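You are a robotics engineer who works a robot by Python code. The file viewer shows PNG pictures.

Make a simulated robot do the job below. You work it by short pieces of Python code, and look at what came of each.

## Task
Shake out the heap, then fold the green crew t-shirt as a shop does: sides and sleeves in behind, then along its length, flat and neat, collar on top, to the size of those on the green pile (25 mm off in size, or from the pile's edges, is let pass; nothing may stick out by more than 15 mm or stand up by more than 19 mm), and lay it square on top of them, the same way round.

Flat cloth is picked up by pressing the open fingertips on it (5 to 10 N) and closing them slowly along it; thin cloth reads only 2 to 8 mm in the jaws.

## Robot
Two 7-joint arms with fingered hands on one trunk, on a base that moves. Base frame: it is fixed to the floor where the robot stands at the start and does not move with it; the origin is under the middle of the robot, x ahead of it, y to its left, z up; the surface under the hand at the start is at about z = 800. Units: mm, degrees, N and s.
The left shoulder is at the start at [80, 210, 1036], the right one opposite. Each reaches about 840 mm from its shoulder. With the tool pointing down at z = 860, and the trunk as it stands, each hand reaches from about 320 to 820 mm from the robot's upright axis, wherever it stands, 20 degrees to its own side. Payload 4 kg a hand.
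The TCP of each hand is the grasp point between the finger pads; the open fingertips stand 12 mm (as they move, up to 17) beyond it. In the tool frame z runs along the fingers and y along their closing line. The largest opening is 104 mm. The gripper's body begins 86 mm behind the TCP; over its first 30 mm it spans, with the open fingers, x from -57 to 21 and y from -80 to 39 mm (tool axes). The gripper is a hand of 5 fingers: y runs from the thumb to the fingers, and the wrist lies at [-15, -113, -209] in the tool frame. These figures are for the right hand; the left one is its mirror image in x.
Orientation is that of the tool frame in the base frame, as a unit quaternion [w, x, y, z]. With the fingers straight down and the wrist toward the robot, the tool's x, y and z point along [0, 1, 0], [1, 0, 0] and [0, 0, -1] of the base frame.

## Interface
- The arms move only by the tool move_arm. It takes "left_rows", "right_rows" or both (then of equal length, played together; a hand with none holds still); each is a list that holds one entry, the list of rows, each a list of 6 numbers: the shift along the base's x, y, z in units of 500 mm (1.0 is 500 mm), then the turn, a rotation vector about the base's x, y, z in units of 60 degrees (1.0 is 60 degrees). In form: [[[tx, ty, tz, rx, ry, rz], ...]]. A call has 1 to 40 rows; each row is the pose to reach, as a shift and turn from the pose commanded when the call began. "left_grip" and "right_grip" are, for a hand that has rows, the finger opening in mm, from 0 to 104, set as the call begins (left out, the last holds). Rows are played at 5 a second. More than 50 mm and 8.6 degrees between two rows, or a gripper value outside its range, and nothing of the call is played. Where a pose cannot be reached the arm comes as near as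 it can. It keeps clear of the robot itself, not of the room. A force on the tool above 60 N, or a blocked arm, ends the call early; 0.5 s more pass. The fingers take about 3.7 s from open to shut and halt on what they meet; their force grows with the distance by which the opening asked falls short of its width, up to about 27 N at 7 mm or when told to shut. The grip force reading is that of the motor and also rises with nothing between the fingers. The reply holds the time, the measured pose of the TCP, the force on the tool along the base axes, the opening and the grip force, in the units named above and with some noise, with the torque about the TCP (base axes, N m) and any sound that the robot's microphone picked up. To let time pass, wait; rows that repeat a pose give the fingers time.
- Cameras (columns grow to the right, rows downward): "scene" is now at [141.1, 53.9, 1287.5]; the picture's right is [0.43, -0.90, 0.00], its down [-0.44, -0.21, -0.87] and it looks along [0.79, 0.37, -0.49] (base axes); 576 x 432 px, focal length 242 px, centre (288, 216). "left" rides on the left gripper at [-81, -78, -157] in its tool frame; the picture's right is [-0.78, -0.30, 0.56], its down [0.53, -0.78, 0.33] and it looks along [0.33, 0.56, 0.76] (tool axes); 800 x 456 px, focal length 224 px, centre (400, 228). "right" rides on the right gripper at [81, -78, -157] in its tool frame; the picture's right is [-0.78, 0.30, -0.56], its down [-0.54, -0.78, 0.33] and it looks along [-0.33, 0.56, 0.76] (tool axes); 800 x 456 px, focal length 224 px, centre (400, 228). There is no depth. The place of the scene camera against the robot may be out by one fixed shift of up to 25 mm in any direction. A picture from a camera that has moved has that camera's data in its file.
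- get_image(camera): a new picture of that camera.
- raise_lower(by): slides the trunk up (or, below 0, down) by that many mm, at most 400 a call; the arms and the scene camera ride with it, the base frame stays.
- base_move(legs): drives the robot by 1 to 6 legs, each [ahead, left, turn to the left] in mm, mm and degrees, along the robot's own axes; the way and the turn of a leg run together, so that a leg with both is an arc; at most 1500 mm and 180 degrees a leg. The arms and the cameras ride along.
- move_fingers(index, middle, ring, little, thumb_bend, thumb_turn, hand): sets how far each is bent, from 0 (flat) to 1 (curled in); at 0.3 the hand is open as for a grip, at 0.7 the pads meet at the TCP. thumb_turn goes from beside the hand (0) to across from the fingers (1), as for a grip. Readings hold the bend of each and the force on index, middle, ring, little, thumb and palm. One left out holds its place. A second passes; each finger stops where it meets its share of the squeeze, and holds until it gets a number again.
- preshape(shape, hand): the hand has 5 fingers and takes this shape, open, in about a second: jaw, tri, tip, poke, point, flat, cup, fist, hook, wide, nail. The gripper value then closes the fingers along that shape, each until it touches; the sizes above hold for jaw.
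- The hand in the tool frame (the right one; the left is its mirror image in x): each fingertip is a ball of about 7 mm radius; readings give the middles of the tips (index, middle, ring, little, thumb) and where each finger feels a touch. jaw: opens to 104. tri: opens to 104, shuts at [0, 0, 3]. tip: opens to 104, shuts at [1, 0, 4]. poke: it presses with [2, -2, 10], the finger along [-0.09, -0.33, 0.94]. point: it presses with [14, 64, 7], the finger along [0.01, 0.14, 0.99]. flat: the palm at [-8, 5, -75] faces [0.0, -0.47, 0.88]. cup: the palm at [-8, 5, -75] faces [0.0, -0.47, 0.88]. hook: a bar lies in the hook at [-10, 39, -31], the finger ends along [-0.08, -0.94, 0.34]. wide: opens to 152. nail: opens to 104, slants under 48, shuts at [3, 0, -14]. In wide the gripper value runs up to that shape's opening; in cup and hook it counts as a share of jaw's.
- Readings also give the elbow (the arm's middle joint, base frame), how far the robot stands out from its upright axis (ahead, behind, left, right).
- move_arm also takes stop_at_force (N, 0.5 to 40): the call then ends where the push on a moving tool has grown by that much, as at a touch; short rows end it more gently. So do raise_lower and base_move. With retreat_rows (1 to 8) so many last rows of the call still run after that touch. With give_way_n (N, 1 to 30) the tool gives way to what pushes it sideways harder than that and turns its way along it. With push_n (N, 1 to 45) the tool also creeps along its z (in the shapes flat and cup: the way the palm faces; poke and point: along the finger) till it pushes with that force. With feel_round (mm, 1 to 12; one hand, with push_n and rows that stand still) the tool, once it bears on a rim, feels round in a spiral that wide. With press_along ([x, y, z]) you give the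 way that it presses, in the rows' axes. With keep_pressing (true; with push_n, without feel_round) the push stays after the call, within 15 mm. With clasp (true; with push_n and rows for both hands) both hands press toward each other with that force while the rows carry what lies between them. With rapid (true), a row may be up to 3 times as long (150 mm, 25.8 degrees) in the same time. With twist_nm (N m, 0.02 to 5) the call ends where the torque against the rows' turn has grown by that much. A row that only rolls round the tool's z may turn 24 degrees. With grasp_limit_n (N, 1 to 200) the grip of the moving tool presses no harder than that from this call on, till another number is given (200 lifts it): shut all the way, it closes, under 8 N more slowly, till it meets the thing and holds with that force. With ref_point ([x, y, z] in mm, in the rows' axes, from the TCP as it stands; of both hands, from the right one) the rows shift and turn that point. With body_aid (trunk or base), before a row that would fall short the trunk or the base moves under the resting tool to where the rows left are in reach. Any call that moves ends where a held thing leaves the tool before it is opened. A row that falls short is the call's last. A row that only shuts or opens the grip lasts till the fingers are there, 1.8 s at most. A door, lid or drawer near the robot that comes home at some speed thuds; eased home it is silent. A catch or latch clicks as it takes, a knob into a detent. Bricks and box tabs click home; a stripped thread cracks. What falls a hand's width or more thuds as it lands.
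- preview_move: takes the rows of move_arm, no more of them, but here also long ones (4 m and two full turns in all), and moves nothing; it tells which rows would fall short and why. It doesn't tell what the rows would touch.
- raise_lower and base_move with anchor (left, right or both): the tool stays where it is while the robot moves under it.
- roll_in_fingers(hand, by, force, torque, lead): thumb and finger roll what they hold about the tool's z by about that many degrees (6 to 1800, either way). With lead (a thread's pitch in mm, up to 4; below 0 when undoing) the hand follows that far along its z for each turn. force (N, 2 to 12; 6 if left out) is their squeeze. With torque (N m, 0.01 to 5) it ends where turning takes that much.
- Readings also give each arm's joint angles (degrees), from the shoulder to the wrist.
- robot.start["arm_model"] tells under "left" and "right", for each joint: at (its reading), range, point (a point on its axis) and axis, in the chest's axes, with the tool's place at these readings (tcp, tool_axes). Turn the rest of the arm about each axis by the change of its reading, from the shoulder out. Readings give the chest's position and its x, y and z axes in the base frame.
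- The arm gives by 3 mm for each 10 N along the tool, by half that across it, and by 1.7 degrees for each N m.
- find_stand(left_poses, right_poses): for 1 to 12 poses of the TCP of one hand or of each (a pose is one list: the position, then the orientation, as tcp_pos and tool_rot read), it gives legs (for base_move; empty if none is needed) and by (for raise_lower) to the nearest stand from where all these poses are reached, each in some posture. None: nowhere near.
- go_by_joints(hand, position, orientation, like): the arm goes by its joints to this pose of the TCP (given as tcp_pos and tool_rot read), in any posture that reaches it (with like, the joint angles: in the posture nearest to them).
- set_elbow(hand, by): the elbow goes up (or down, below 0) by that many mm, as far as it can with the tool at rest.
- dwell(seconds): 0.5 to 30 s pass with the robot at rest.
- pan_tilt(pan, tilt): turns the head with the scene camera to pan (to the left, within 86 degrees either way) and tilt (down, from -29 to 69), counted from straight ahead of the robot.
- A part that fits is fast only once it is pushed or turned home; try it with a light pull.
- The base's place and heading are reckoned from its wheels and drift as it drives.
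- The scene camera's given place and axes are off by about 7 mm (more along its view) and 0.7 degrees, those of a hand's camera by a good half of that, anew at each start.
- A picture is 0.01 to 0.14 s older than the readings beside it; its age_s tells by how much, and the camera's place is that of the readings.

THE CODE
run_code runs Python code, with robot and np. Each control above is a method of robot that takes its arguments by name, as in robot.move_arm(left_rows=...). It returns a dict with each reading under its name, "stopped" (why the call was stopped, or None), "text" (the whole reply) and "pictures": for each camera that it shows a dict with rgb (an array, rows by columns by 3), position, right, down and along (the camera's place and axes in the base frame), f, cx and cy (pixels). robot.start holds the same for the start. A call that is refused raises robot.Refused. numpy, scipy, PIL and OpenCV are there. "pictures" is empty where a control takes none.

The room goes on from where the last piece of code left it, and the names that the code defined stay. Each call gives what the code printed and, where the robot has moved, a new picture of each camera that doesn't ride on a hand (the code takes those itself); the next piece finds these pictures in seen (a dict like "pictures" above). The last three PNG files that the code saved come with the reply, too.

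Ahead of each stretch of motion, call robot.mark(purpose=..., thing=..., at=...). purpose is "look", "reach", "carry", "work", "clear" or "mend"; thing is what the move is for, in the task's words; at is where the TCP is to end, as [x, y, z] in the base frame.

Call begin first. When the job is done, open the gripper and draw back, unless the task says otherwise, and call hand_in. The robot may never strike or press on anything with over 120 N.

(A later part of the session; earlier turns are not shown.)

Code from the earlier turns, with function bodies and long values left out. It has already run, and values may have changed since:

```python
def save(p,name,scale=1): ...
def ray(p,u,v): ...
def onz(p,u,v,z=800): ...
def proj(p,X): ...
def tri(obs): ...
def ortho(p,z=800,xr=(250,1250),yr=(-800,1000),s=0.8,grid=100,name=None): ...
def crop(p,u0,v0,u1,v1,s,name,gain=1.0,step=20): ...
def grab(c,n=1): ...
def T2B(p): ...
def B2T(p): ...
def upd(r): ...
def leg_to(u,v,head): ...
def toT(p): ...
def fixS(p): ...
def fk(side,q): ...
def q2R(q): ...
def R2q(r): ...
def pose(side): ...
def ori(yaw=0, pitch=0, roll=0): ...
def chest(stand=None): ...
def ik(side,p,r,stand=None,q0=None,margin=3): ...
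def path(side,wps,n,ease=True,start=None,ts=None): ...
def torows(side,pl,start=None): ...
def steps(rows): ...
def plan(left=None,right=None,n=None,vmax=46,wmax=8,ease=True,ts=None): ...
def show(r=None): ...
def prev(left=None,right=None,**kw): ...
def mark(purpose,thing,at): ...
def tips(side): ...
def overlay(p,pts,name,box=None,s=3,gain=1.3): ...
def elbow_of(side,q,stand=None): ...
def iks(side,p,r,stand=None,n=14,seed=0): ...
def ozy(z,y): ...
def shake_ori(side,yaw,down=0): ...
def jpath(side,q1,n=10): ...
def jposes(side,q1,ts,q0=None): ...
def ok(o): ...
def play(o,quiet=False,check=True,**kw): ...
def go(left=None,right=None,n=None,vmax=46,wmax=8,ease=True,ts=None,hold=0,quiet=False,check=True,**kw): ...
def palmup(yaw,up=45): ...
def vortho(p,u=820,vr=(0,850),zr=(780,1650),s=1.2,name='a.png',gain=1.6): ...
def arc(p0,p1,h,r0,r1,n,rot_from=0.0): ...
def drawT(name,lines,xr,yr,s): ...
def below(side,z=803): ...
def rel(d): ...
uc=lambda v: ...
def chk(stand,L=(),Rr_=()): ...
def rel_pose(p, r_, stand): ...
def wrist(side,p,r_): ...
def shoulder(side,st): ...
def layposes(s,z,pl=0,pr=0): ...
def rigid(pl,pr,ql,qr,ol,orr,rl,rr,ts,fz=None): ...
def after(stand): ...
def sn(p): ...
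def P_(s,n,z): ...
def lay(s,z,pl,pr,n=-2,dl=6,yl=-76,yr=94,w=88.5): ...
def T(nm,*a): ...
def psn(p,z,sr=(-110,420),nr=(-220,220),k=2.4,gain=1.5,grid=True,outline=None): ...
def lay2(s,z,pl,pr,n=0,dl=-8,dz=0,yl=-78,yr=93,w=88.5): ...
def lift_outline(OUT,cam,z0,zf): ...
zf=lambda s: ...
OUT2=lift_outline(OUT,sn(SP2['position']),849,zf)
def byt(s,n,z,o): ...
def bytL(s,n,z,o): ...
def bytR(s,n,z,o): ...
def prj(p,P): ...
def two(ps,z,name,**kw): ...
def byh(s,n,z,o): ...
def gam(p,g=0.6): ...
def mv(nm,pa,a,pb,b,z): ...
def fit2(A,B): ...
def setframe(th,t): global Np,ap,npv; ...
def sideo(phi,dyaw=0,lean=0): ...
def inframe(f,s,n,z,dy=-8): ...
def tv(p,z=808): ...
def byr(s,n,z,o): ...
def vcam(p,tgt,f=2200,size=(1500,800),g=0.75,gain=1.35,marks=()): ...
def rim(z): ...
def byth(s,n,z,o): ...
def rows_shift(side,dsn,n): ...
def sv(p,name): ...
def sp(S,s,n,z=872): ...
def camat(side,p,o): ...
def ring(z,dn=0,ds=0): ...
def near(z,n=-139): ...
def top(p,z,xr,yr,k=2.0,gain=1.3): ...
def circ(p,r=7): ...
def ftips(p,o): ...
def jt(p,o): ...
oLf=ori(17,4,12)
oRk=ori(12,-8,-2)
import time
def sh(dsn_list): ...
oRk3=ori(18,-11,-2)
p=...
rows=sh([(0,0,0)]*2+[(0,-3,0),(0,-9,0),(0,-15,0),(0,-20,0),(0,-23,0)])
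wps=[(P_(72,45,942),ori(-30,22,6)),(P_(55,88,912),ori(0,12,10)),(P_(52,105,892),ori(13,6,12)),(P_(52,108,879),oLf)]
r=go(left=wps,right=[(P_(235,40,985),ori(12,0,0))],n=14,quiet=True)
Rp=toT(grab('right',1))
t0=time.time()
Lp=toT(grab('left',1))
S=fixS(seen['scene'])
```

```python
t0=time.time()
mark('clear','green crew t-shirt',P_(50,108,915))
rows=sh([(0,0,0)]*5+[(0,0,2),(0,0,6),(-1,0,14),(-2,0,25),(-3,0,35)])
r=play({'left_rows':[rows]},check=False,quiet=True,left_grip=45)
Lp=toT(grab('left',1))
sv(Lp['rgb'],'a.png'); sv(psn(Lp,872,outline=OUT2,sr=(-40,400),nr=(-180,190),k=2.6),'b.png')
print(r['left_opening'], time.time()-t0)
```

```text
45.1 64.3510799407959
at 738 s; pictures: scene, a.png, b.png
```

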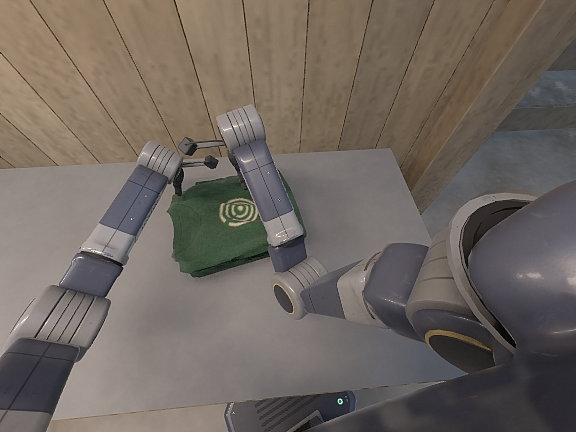

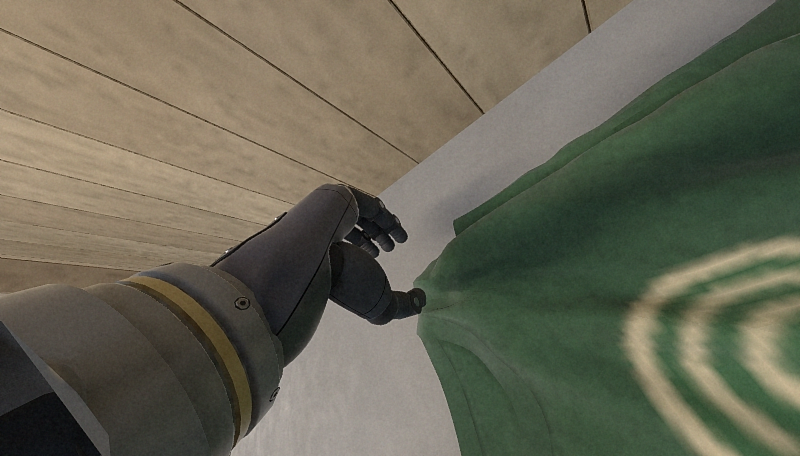

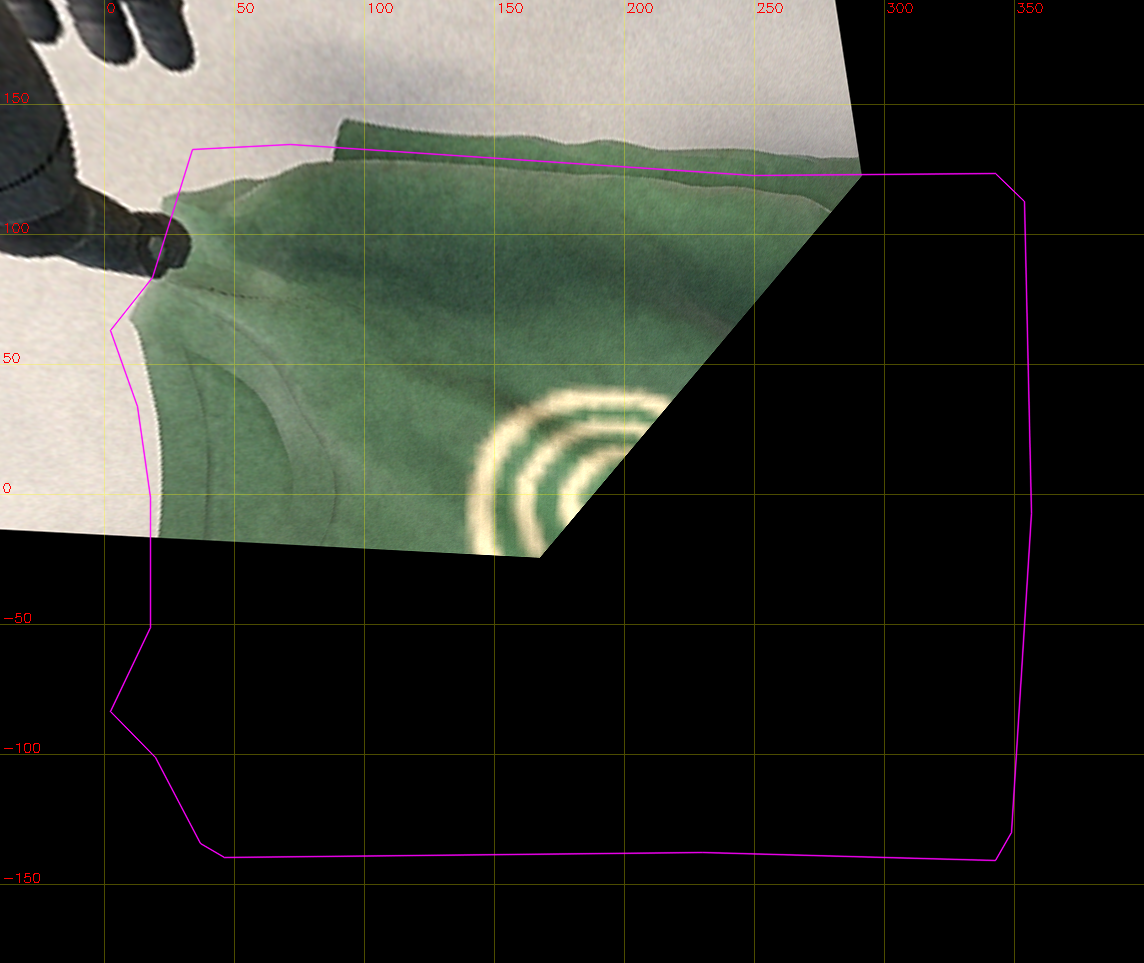

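```python
t0=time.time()
S=fixS(seen['scene'])
print(np.round([sn(t) for t in tips('left')]))
sv(vcam(S,P_(60,80,890),f=3200,size=(1200,800),marks=[tips('left')[4]]),'a.png')
sv(vcam(Lp,P_(50,90,900),f=900,size=(1200,800)),'b.png')
print(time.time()-t0, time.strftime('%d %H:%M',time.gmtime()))
```

```text
[[ 53. 137. 911.]
 [ 37. 137. 915.]
 [ 21. 138. 922.]
 [  8. 138. 937.]
 [ 49.  77. 909.]]
Traceback (most recent call last):
  File "code280", line 4, in <module>
    sv(vcam(S,P_(60,80,890),f=3200,size=(1200,800),marks=[tips('left')[4]]),'a.png')
       ~~~~^^^^^^^^^^^^^^^^^^^^^^^^^^^^^^^^^^^^^^^^^^^^^^^^^^^^^^^^^^^^^^^^
  File "code188", line 9, in vcam
    for pl_,col in marks:
        ^^^^^^^
ValueError: too many values to unpack (expected 2)
at 738 s; pictures: none, as the robot has not moved
```

```python
sv(vcam(S,P_(60,80,890),f=3200,size=(1200,800)),'a.png')
sv(vcam(Lp,P_(50,90,900),f=900,size=(1200,800)),'b.png')
```

```text
at 738 s; pictures: a.png, b.png
```

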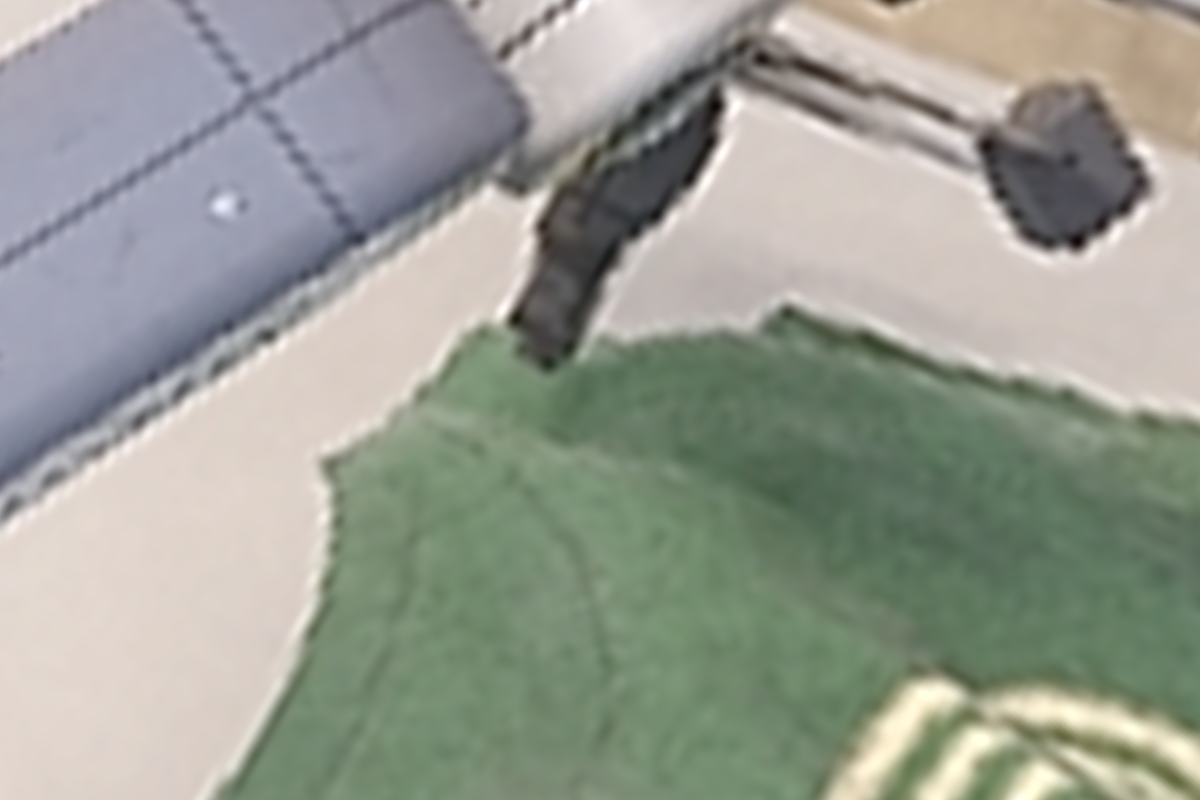

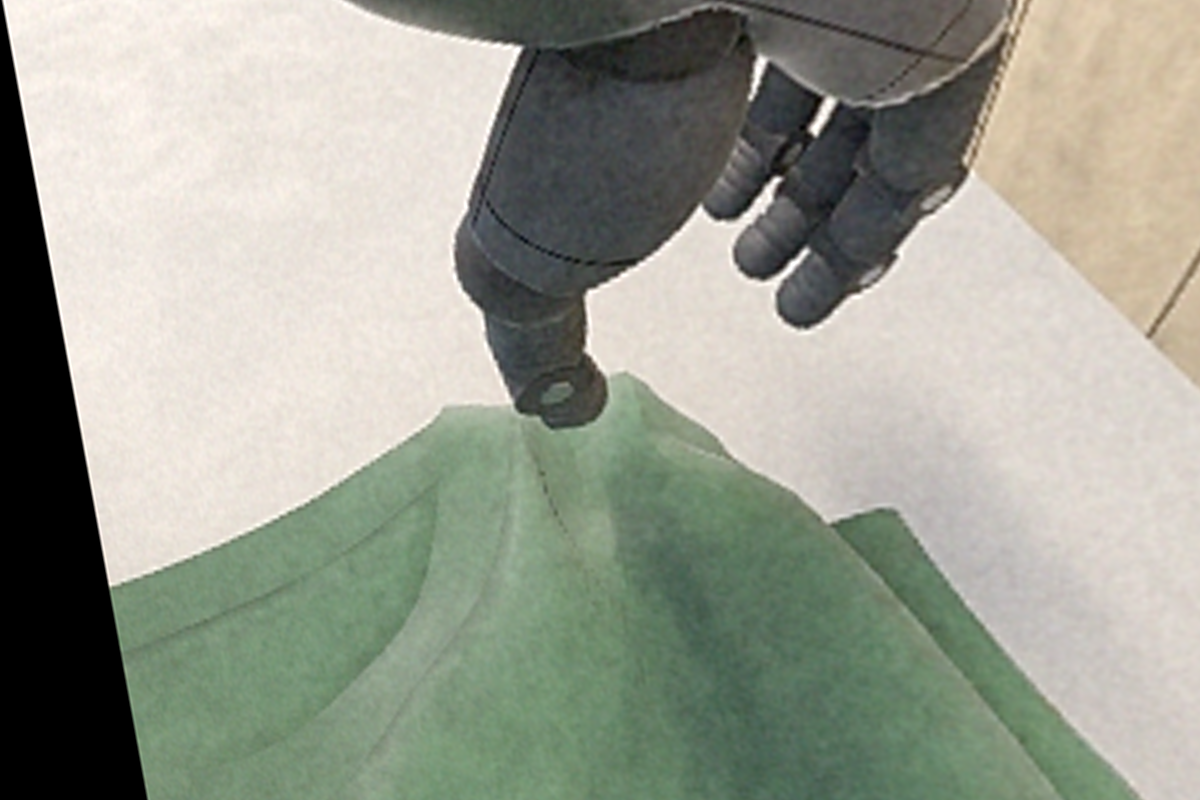

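```python
t0=time.time()
mark('clear','green crew t-shirt',P_(35,100,945))
r=go(left=[(P_(35,100,945),ori(10,8,8))],right=[(P_(270,30,985),ori(12,5,0))],n=4,quiet=True,left_grip=70)
Lp=toT(grab('left',1))
sv(Lp['rgb'],'a.png'); sv(psn(Lp,872,outline=OUT2,sr=(-40,400),nr=(-180,190),k=2.6),'b.png')
print(time.time()-t0)
```

```text
2.670494556427002
at 740 s; pictures: scene, a.png, b.png
```

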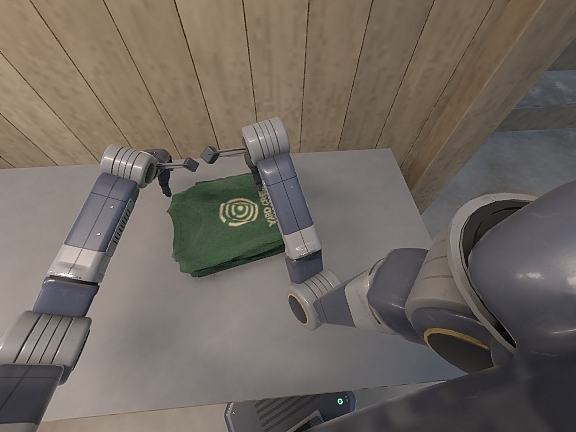

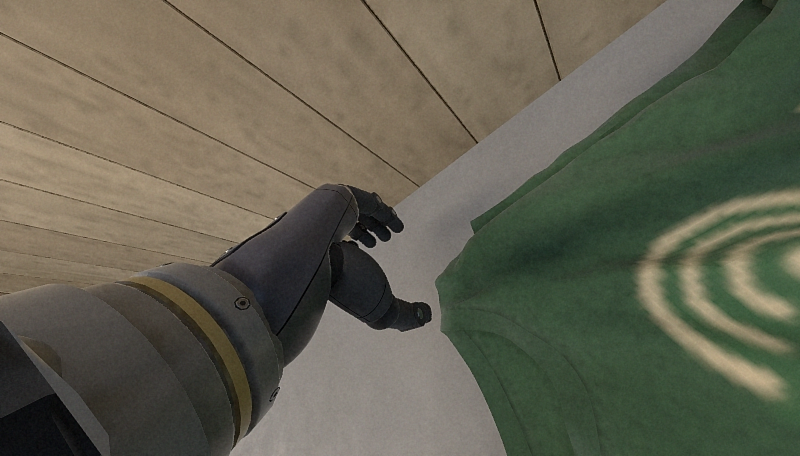

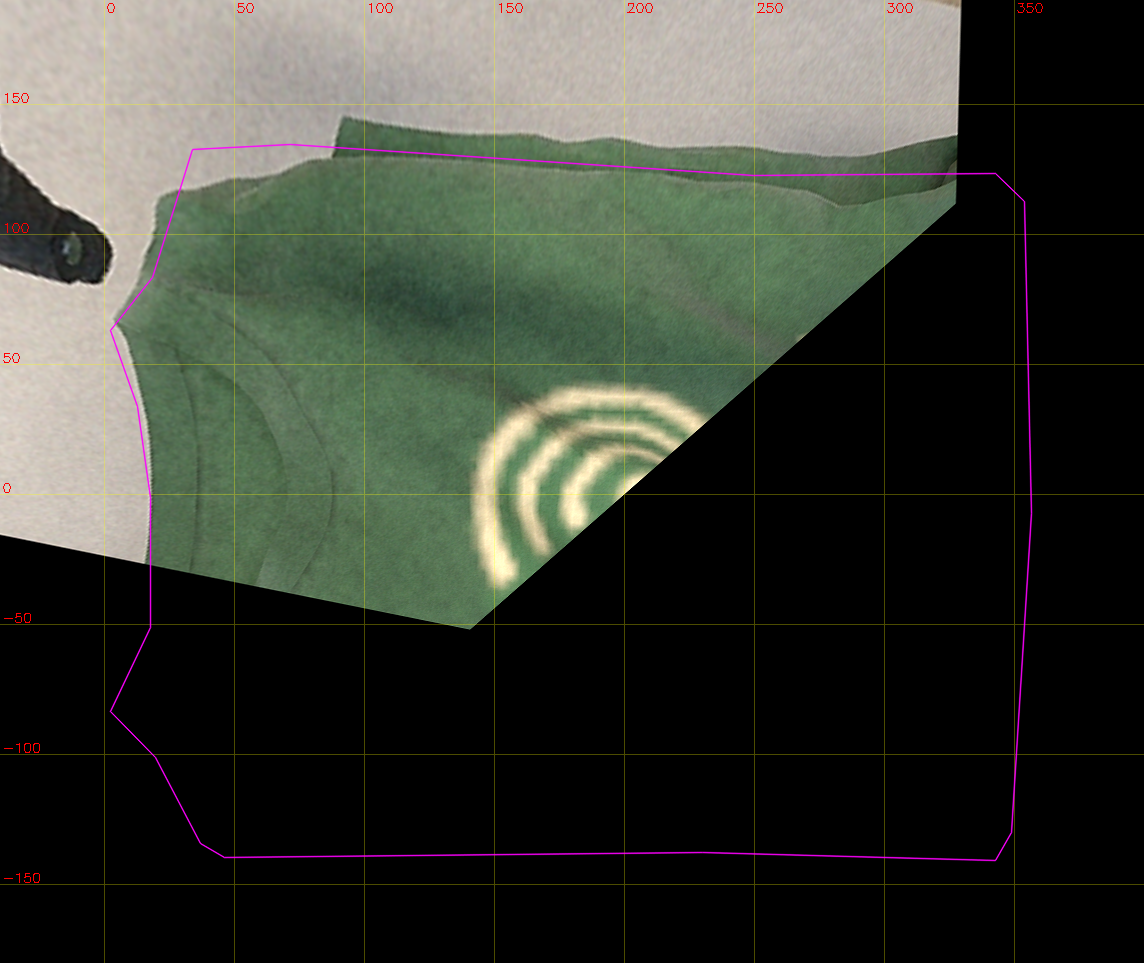

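```python
t0=time.time()
mark('reach','green crew t-shirt',P_(10,-140,925))
r=go(left=[(P_(15,-10,965),ori(-5,28,4)),(P_(10,-140,925),ori(-22,50,0))],n=10,quiet=True)
Lp=toT(grab('left',3)); Rp=toT(grab('right',3)); S=fixS(grab('scene',3))
print(np.round(sn(Lp['position'])),np.round(sn(Rp['position'])))
sv(vcam(Lp,P_(185,0,875),f=900,size=(1600,800),marks=[(ring(880),(255,255,0)),(ring(895),(255,0,0))]),'a.png')
sv(psn(Rp,875,outline=OUT2,sr=(-40,400),nr=(-180,190),k=2.6),'b.png')
sv(vcam(S,P_(180,0,870),f=2200,size=(1400,900)),'c.png')
print(time.time()-t0)
```

```text
[ -28. -325.  966.] [ 184.  -58. 1136.]
12.330141067504883
at 745 s; pictures: scene, a.png, b.png, c.png
```

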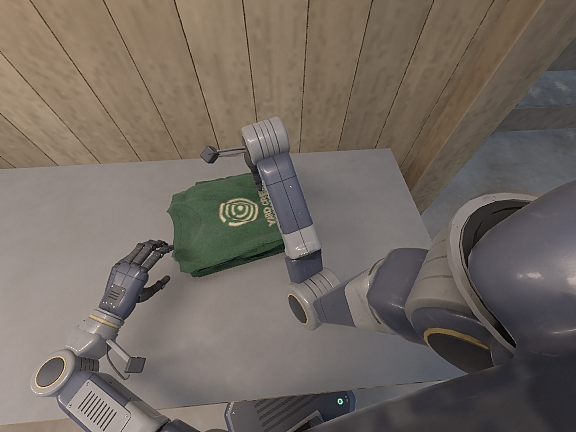

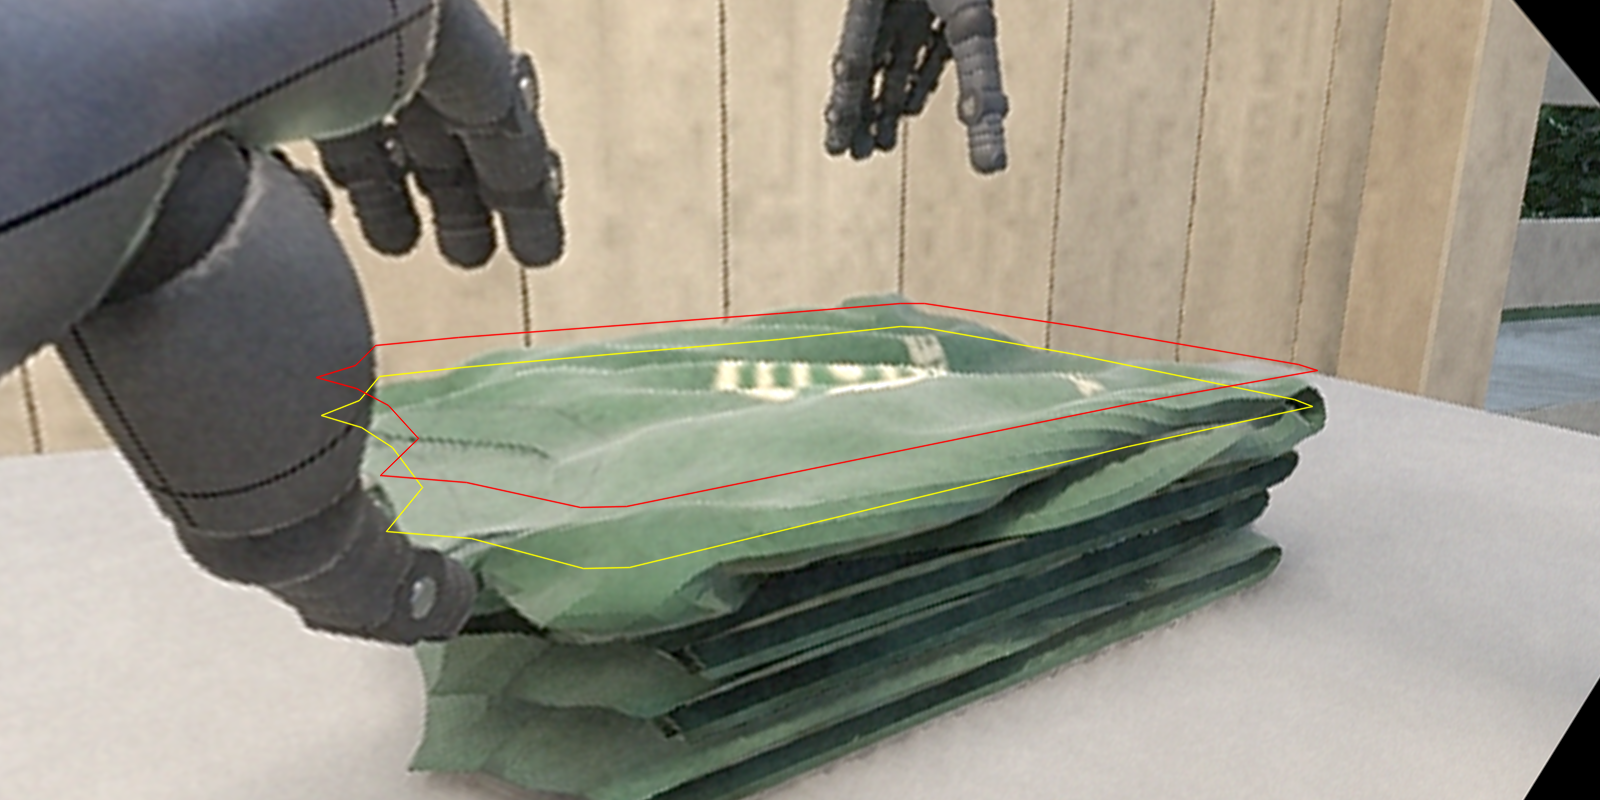

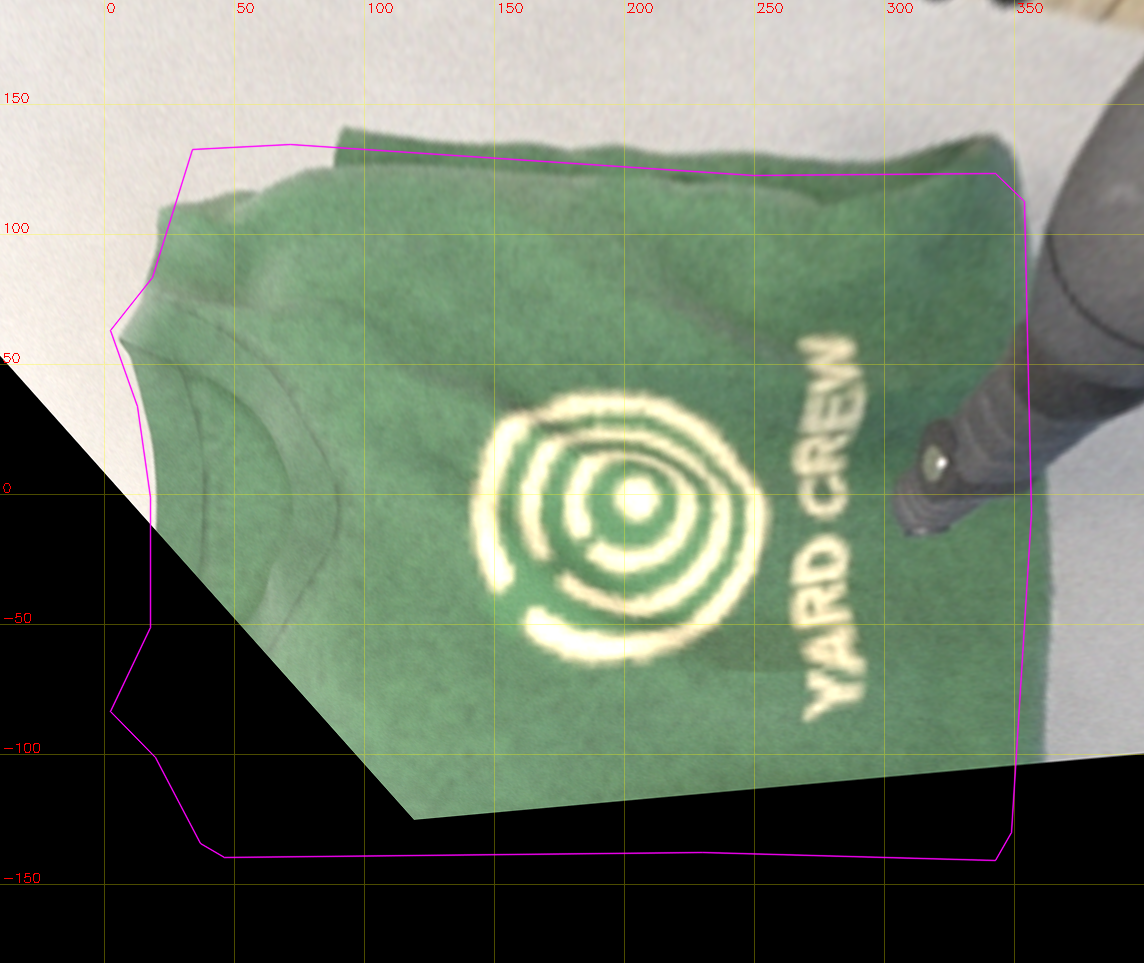

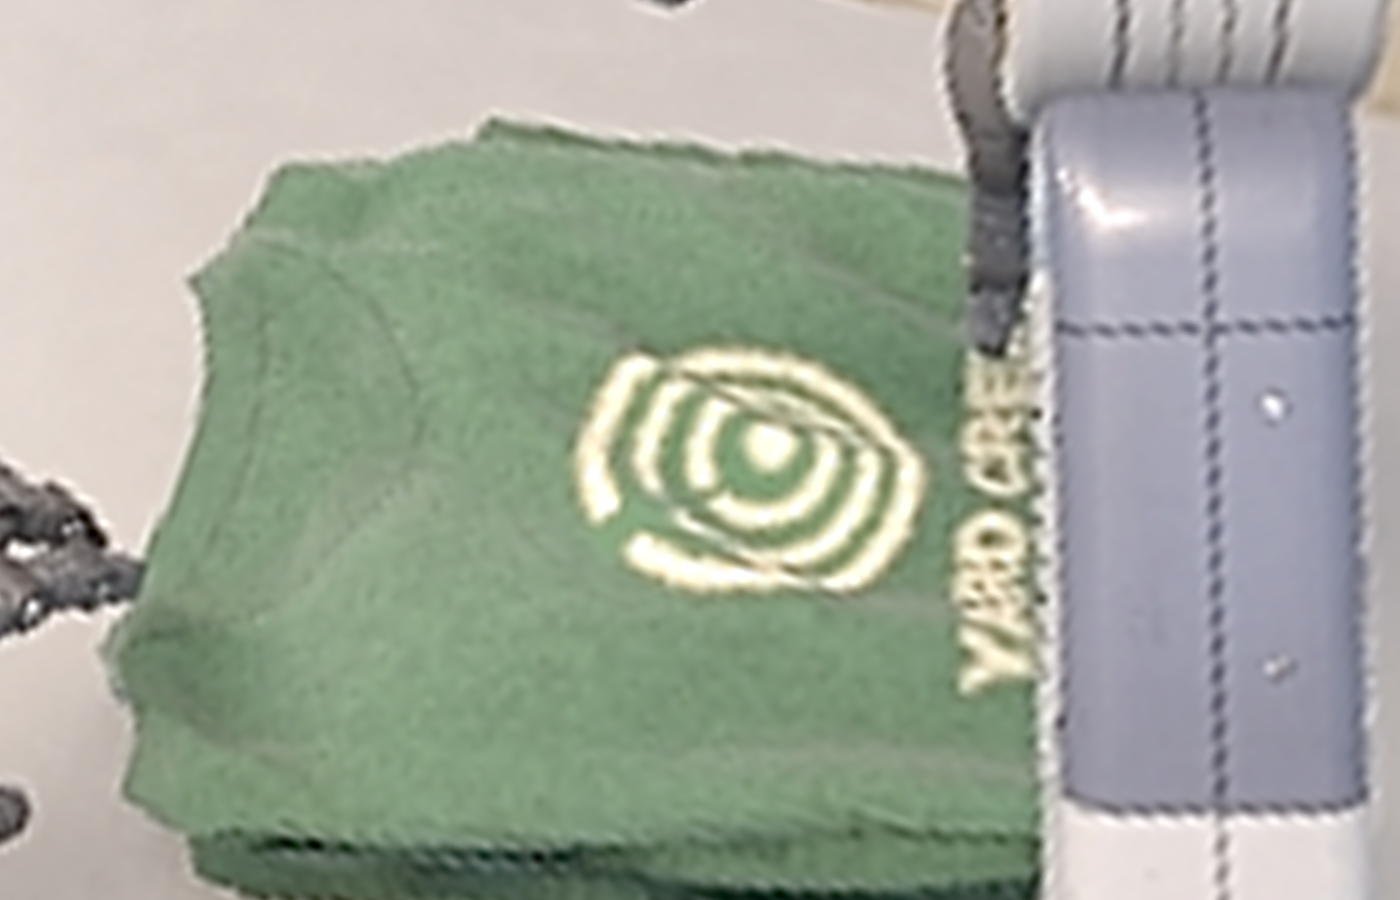

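```python
sv(psn(S,866,outline=OUT2,sr=(-50,300),nr=(-220,60),k=4),'a.png')
sv(vcam(Lp,P_(50,-130,865),f=1500,size=(1500,800),marks=[(ring(858.5),(255,255,0))]),'b.png')
oF=ori(12,28,0)
p=bytR(230,100,875,oF); print(np.round(sn(p))); print(np.round(ftips(p,oF))); print(np.round(camat('right',p,oF)))
print(np.round([sn(t) for t in tips('left')]))
```

```text
Traceback (most recent call last):
  File "code284", line 4, in <module>
    p=bytR(230,100,875,oF); print(np.round(sn(p))); print(np.round(ftips(p,oF))); print(np.round(camat('right',p,oF)))
                                           ~~^^^
  File "code90", line 2, in sn
    def sn(p): d=np.array(p,float)-Np; return np.array([d@ap,d@npv,p[2]]).round(1)
                 ~~~~~~~~^^^^^^^^^
ValueError: setting an array element with a sequence. The requested array has an inhomogeneous shape after 1 dimensions. The detected shape was (2,) + inhomogeneous part.
at 745 s; pictures: a.png, b.png
```

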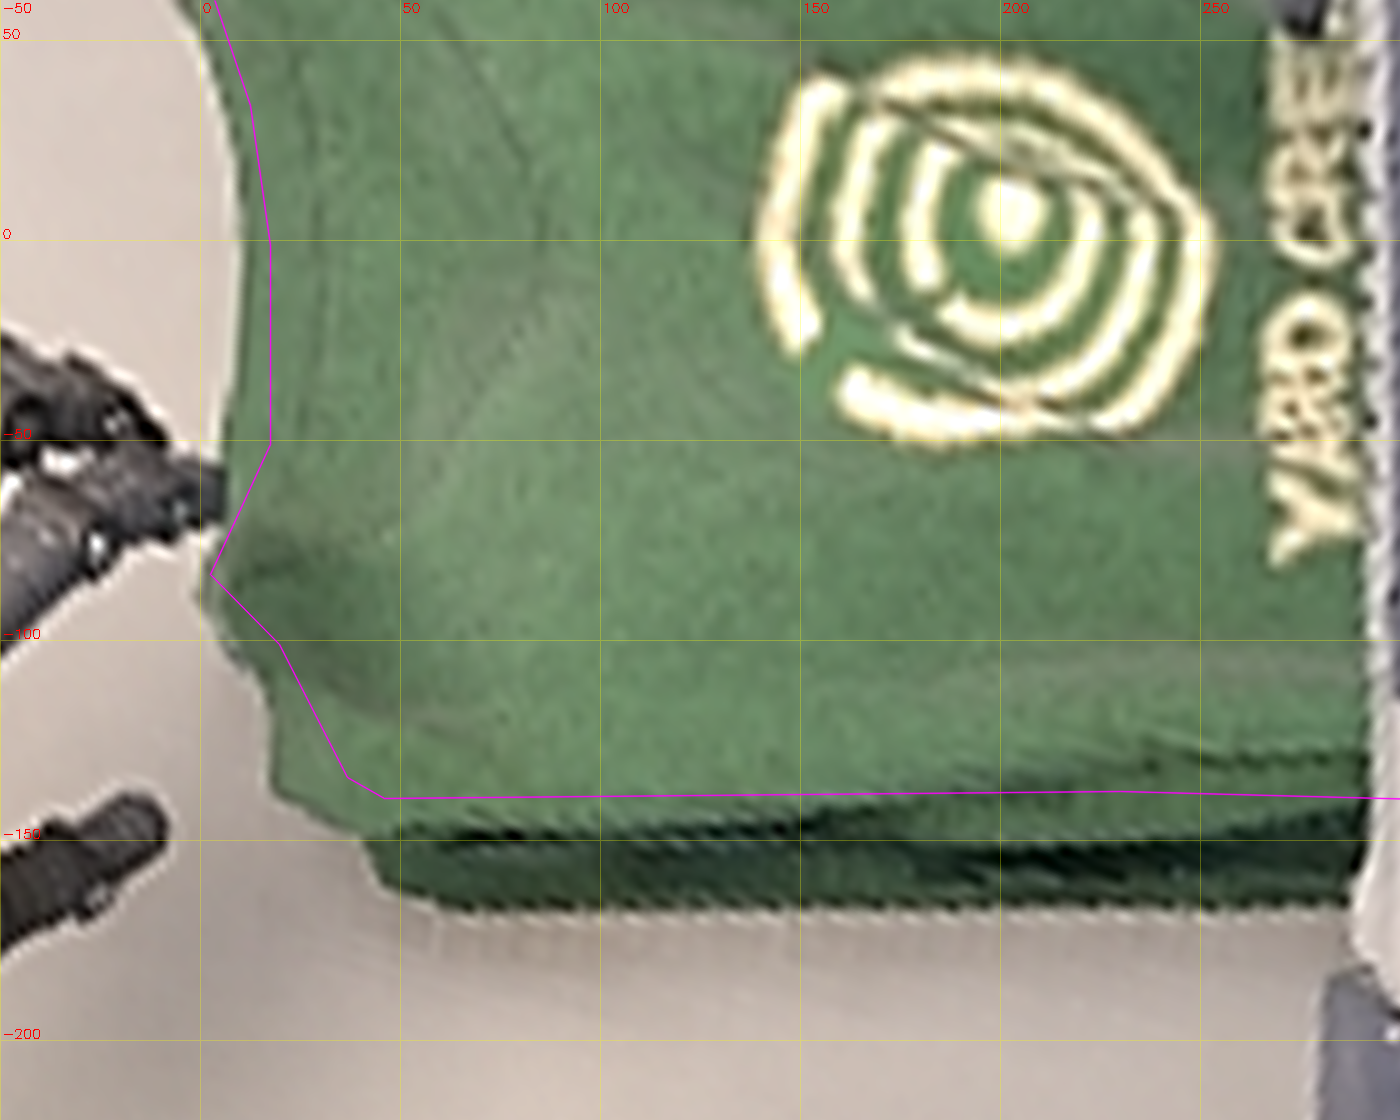

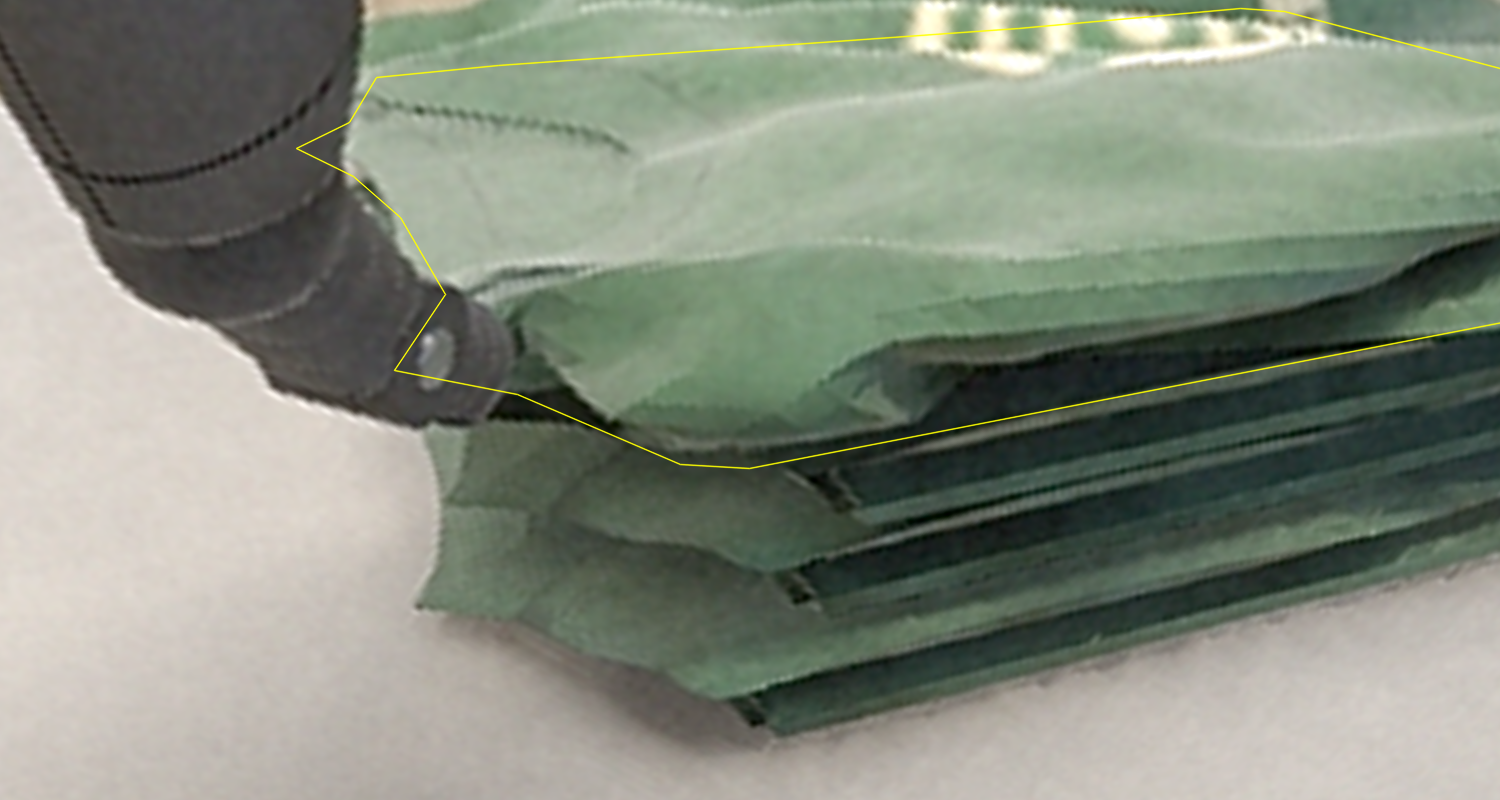

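```python
oF=ori(17,28,0)
p,o=bytR(165,112,875,oF); print(np.round(sn(p))); print(np.round(ftips(p,oF))); print(np.round(camat('right',p,oF)))
palm=p+oF.apply([-8,5,-75]); print('palm',sn(palm))
for v in ([-61,-52,-12],[49,-52,-12],[0,-52,-60],[-61,113,-12],[49,113,-12]): print(v,sn(p+oF.apply(v)))
print(np.round([sn(t) for t in tips('left')]))
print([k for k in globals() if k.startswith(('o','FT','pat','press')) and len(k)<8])
```

```text
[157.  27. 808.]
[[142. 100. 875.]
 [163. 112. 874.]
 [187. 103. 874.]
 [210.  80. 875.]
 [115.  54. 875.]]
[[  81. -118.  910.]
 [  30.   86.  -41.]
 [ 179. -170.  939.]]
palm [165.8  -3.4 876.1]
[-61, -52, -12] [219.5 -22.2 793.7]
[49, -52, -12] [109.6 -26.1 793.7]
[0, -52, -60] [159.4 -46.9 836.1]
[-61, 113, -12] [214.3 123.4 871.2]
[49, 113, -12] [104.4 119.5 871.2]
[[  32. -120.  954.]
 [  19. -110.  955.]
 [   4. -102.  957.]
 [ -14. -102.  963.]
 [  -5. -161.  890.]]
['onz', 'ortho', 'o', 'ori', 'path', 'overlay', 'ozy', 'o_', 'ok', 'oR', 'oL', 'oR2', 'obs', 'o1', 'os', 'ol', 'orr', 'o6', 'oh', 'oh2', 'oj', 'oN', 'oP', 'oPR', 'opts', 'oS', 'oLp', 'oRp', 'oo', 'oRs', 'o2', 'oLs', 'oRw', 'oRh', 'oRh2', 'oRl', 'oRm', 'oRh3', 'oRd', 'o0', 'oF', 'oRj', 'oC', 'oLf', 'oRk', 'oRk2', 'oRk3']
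at 745 s; pictures: none, as the robot has not moved
```

```python
t0=time.time()
o18=ori(17,18,0)
mark('work','green crew t-shirt',bytR(193,102,876,o18)[0])
r=robot.preshape(shape='flat',hand='right'); upd(r)
r=go(right=[bytR(205,90,935,ori(16,15,0)),bytR(190,88,884,o18)],left=[(P_(-30,-150,930),ori(-24,50,0))],n=8,quiet=True)
print(np.round([sn(t) for t in tips('right')]))
rows=sh([(0,0,0)]*4+[(0.5,2,0),(1.3,6,0),(2.2,10,0),(2.8,13,0),(3,14,0)])
r=play({'right_rows':[rows]},check=False,quiet=True,push_n=6,press_along=[0,0,-1])
print(np.round([sn(t) for t in tips('right')]),r.get('stopped'),r['right_wrist_force'])
Lp=toT(grab('left',2)); S=fixS(grab('scene',2)); Rp=toT(grab('right',2))
sv(vcam(Lp,P_(185,0,875),f=900,size=(1600,800),marks=[(ring(880),(255,255,0)),(ring(895),(255,0,0))]),'a.png')
sv(psn(S,872,outline=OUT2,sr=(-40,400),nr=(-190,190),k=2.6),'b.png')
sv(Rp['rgb'],'c.png')
print(time.time()-t0)
```

```text
[[169.  78. 884.]
 [191.  89. 883.]
 [211.  80. 885.]
 [235.  55. 886.]
 [141.  30. 895.]]
[[172.  91. 876.]
 [194. 102. 875.]
 [214.  94. 877.]
 [238.  69. 878.]
 [144.  44. 886.]] None [-2.3, -0.2, 2.3]
131.55163288116455
at 753 s; pictures: scene, a.png, b.png, c.png
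```

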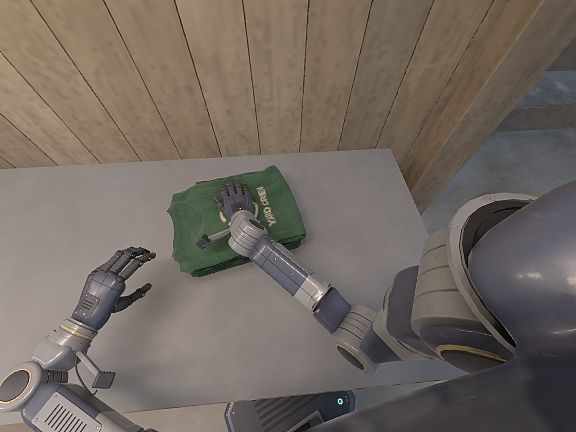

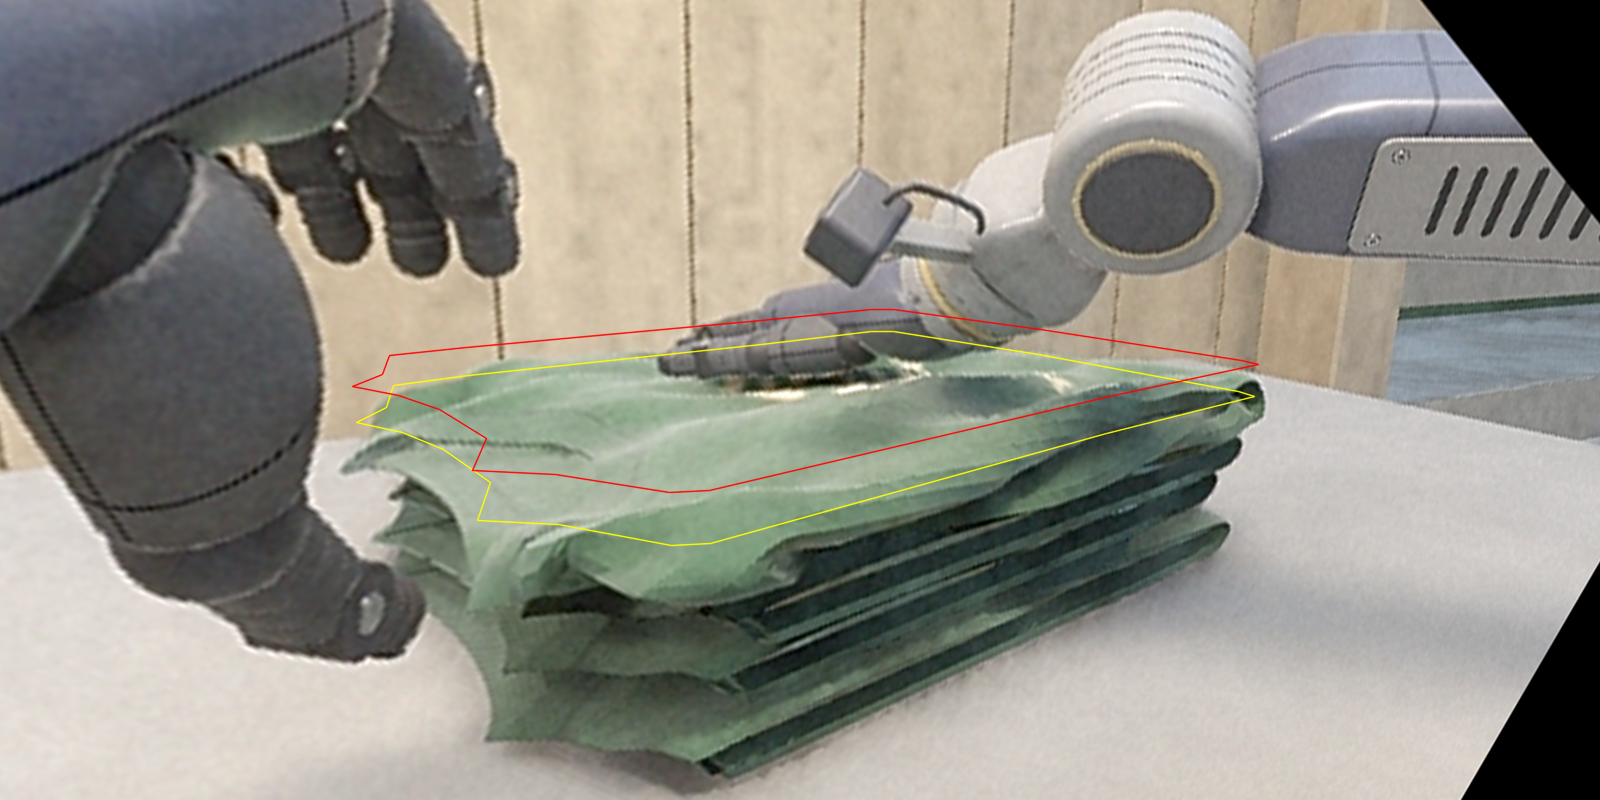

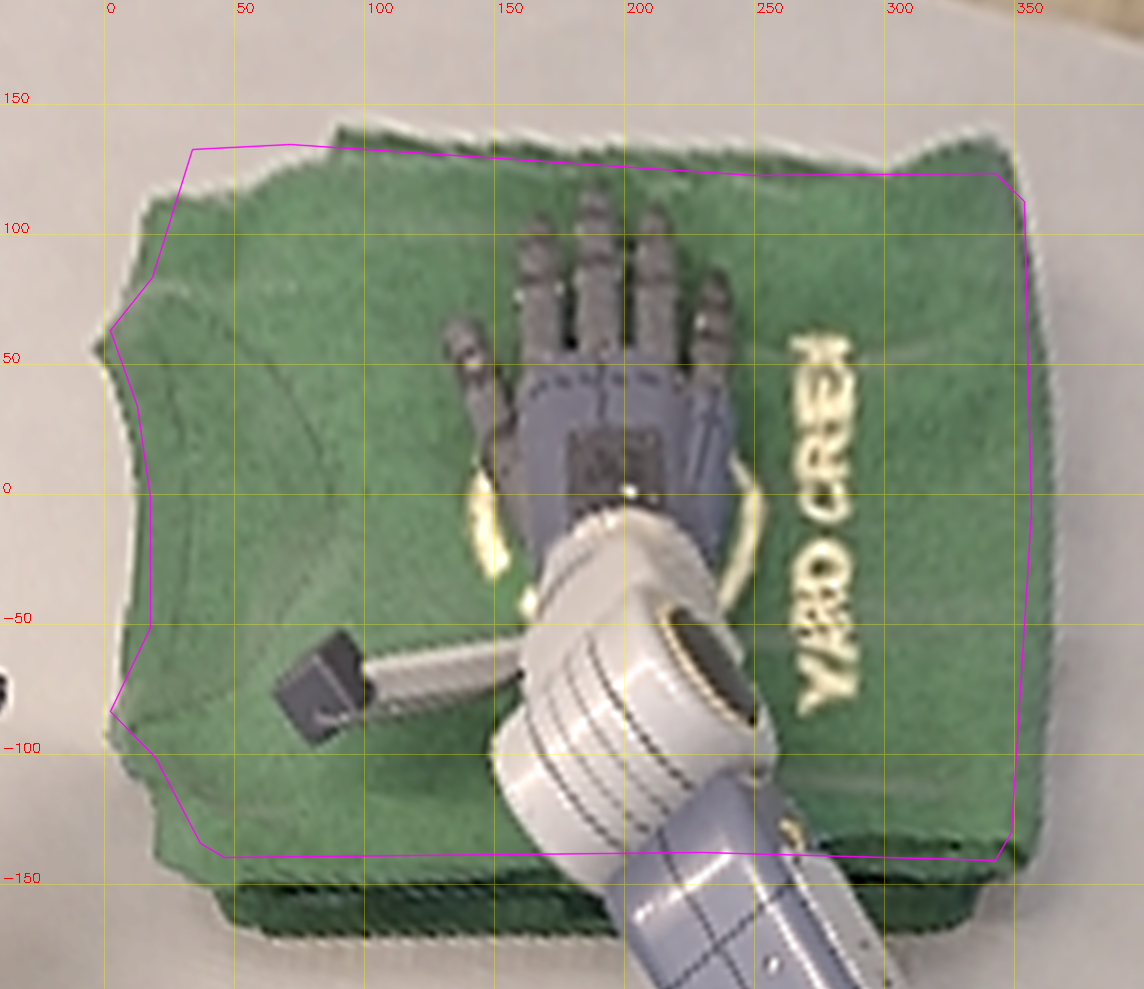

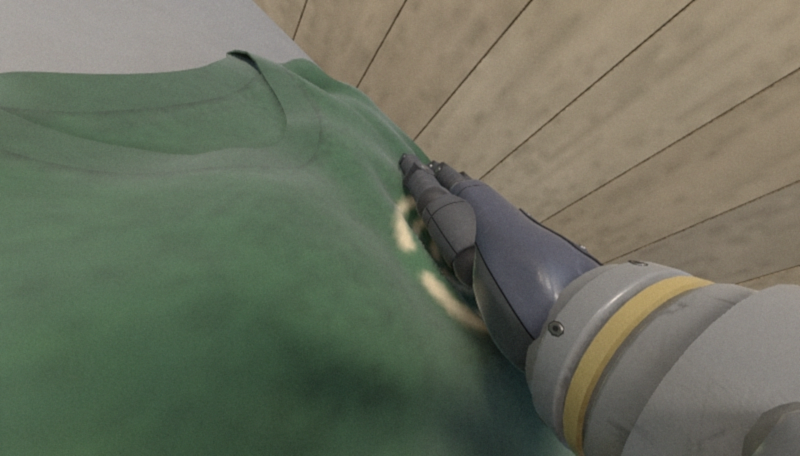

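```python
t0=time.time()
def press(side,N=9,n=6):
    r=play({side+'_rows':[sh([(0,0,0)]*n)]},check=False,quiet=True,push_n=N,press_along=[0,0,-1])
    print(side,np.round([sn(t) for t in tips(side)][:3]).tolist(),r.get('stopped'),r[side+'_wrist_force'])
    return r
mark('work','green crew t-shirt',bytR(193,103,875,oF)[0])
r=go(right=[bytR(193,103,877,oF)],n=3,quiet=True)
press('right',9,5)
o24=ori(17,24,0)
mark('work','green crew t-shirt',bytR(328,120,876,o24)[0])
r=go(right=[bytR(198,104,905,o24),bytR(260,112,922,o24),bytR(325,120,912,o24),bytR(328,120,884,o24)],n=9,quiet=True)
print(np.round([sn(t) for t in tips('right')]))
press('right',9,7)
Lp=toT(grab('left',2)); S=fixS(grab('scene',2)); Rp=toT(grab('right',2))
sv(vcam(Lp,P_(185,0,875),f=900,size=(1600,800),marks=[(ring(880),(255,255,0)),(ring(895),(255,0,0))]),'a.png')
sv(psn(S,872,outline=OUT2,sr=(-40,400),nr=(-190,190),k=2.6),'b.png')
sv(Rp['rgb'],'c.png')
print(time.time()-t0)
```

```text
right [[170.0, 91.0, 874.0], [192.0, 103.0, 874.0], [214.0, 94.0, 875.0]] None [-1.5, 0.1, 7.7]
[[305. 108. 881.]
 [327. 120. 880.]
 [351. 111. 882.]
 [374.  86. 884.]
 [278.  62. 886.]]
right [[306.0, 108.0, 873.0], [328.0, 119.0, 871.0], [351.0, 111.0, 873.0]] None [-0.4, -0.2, 5.8]
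270.4984395503998
at 760 s; pictures: scene, a.png, b.png, c.png
```

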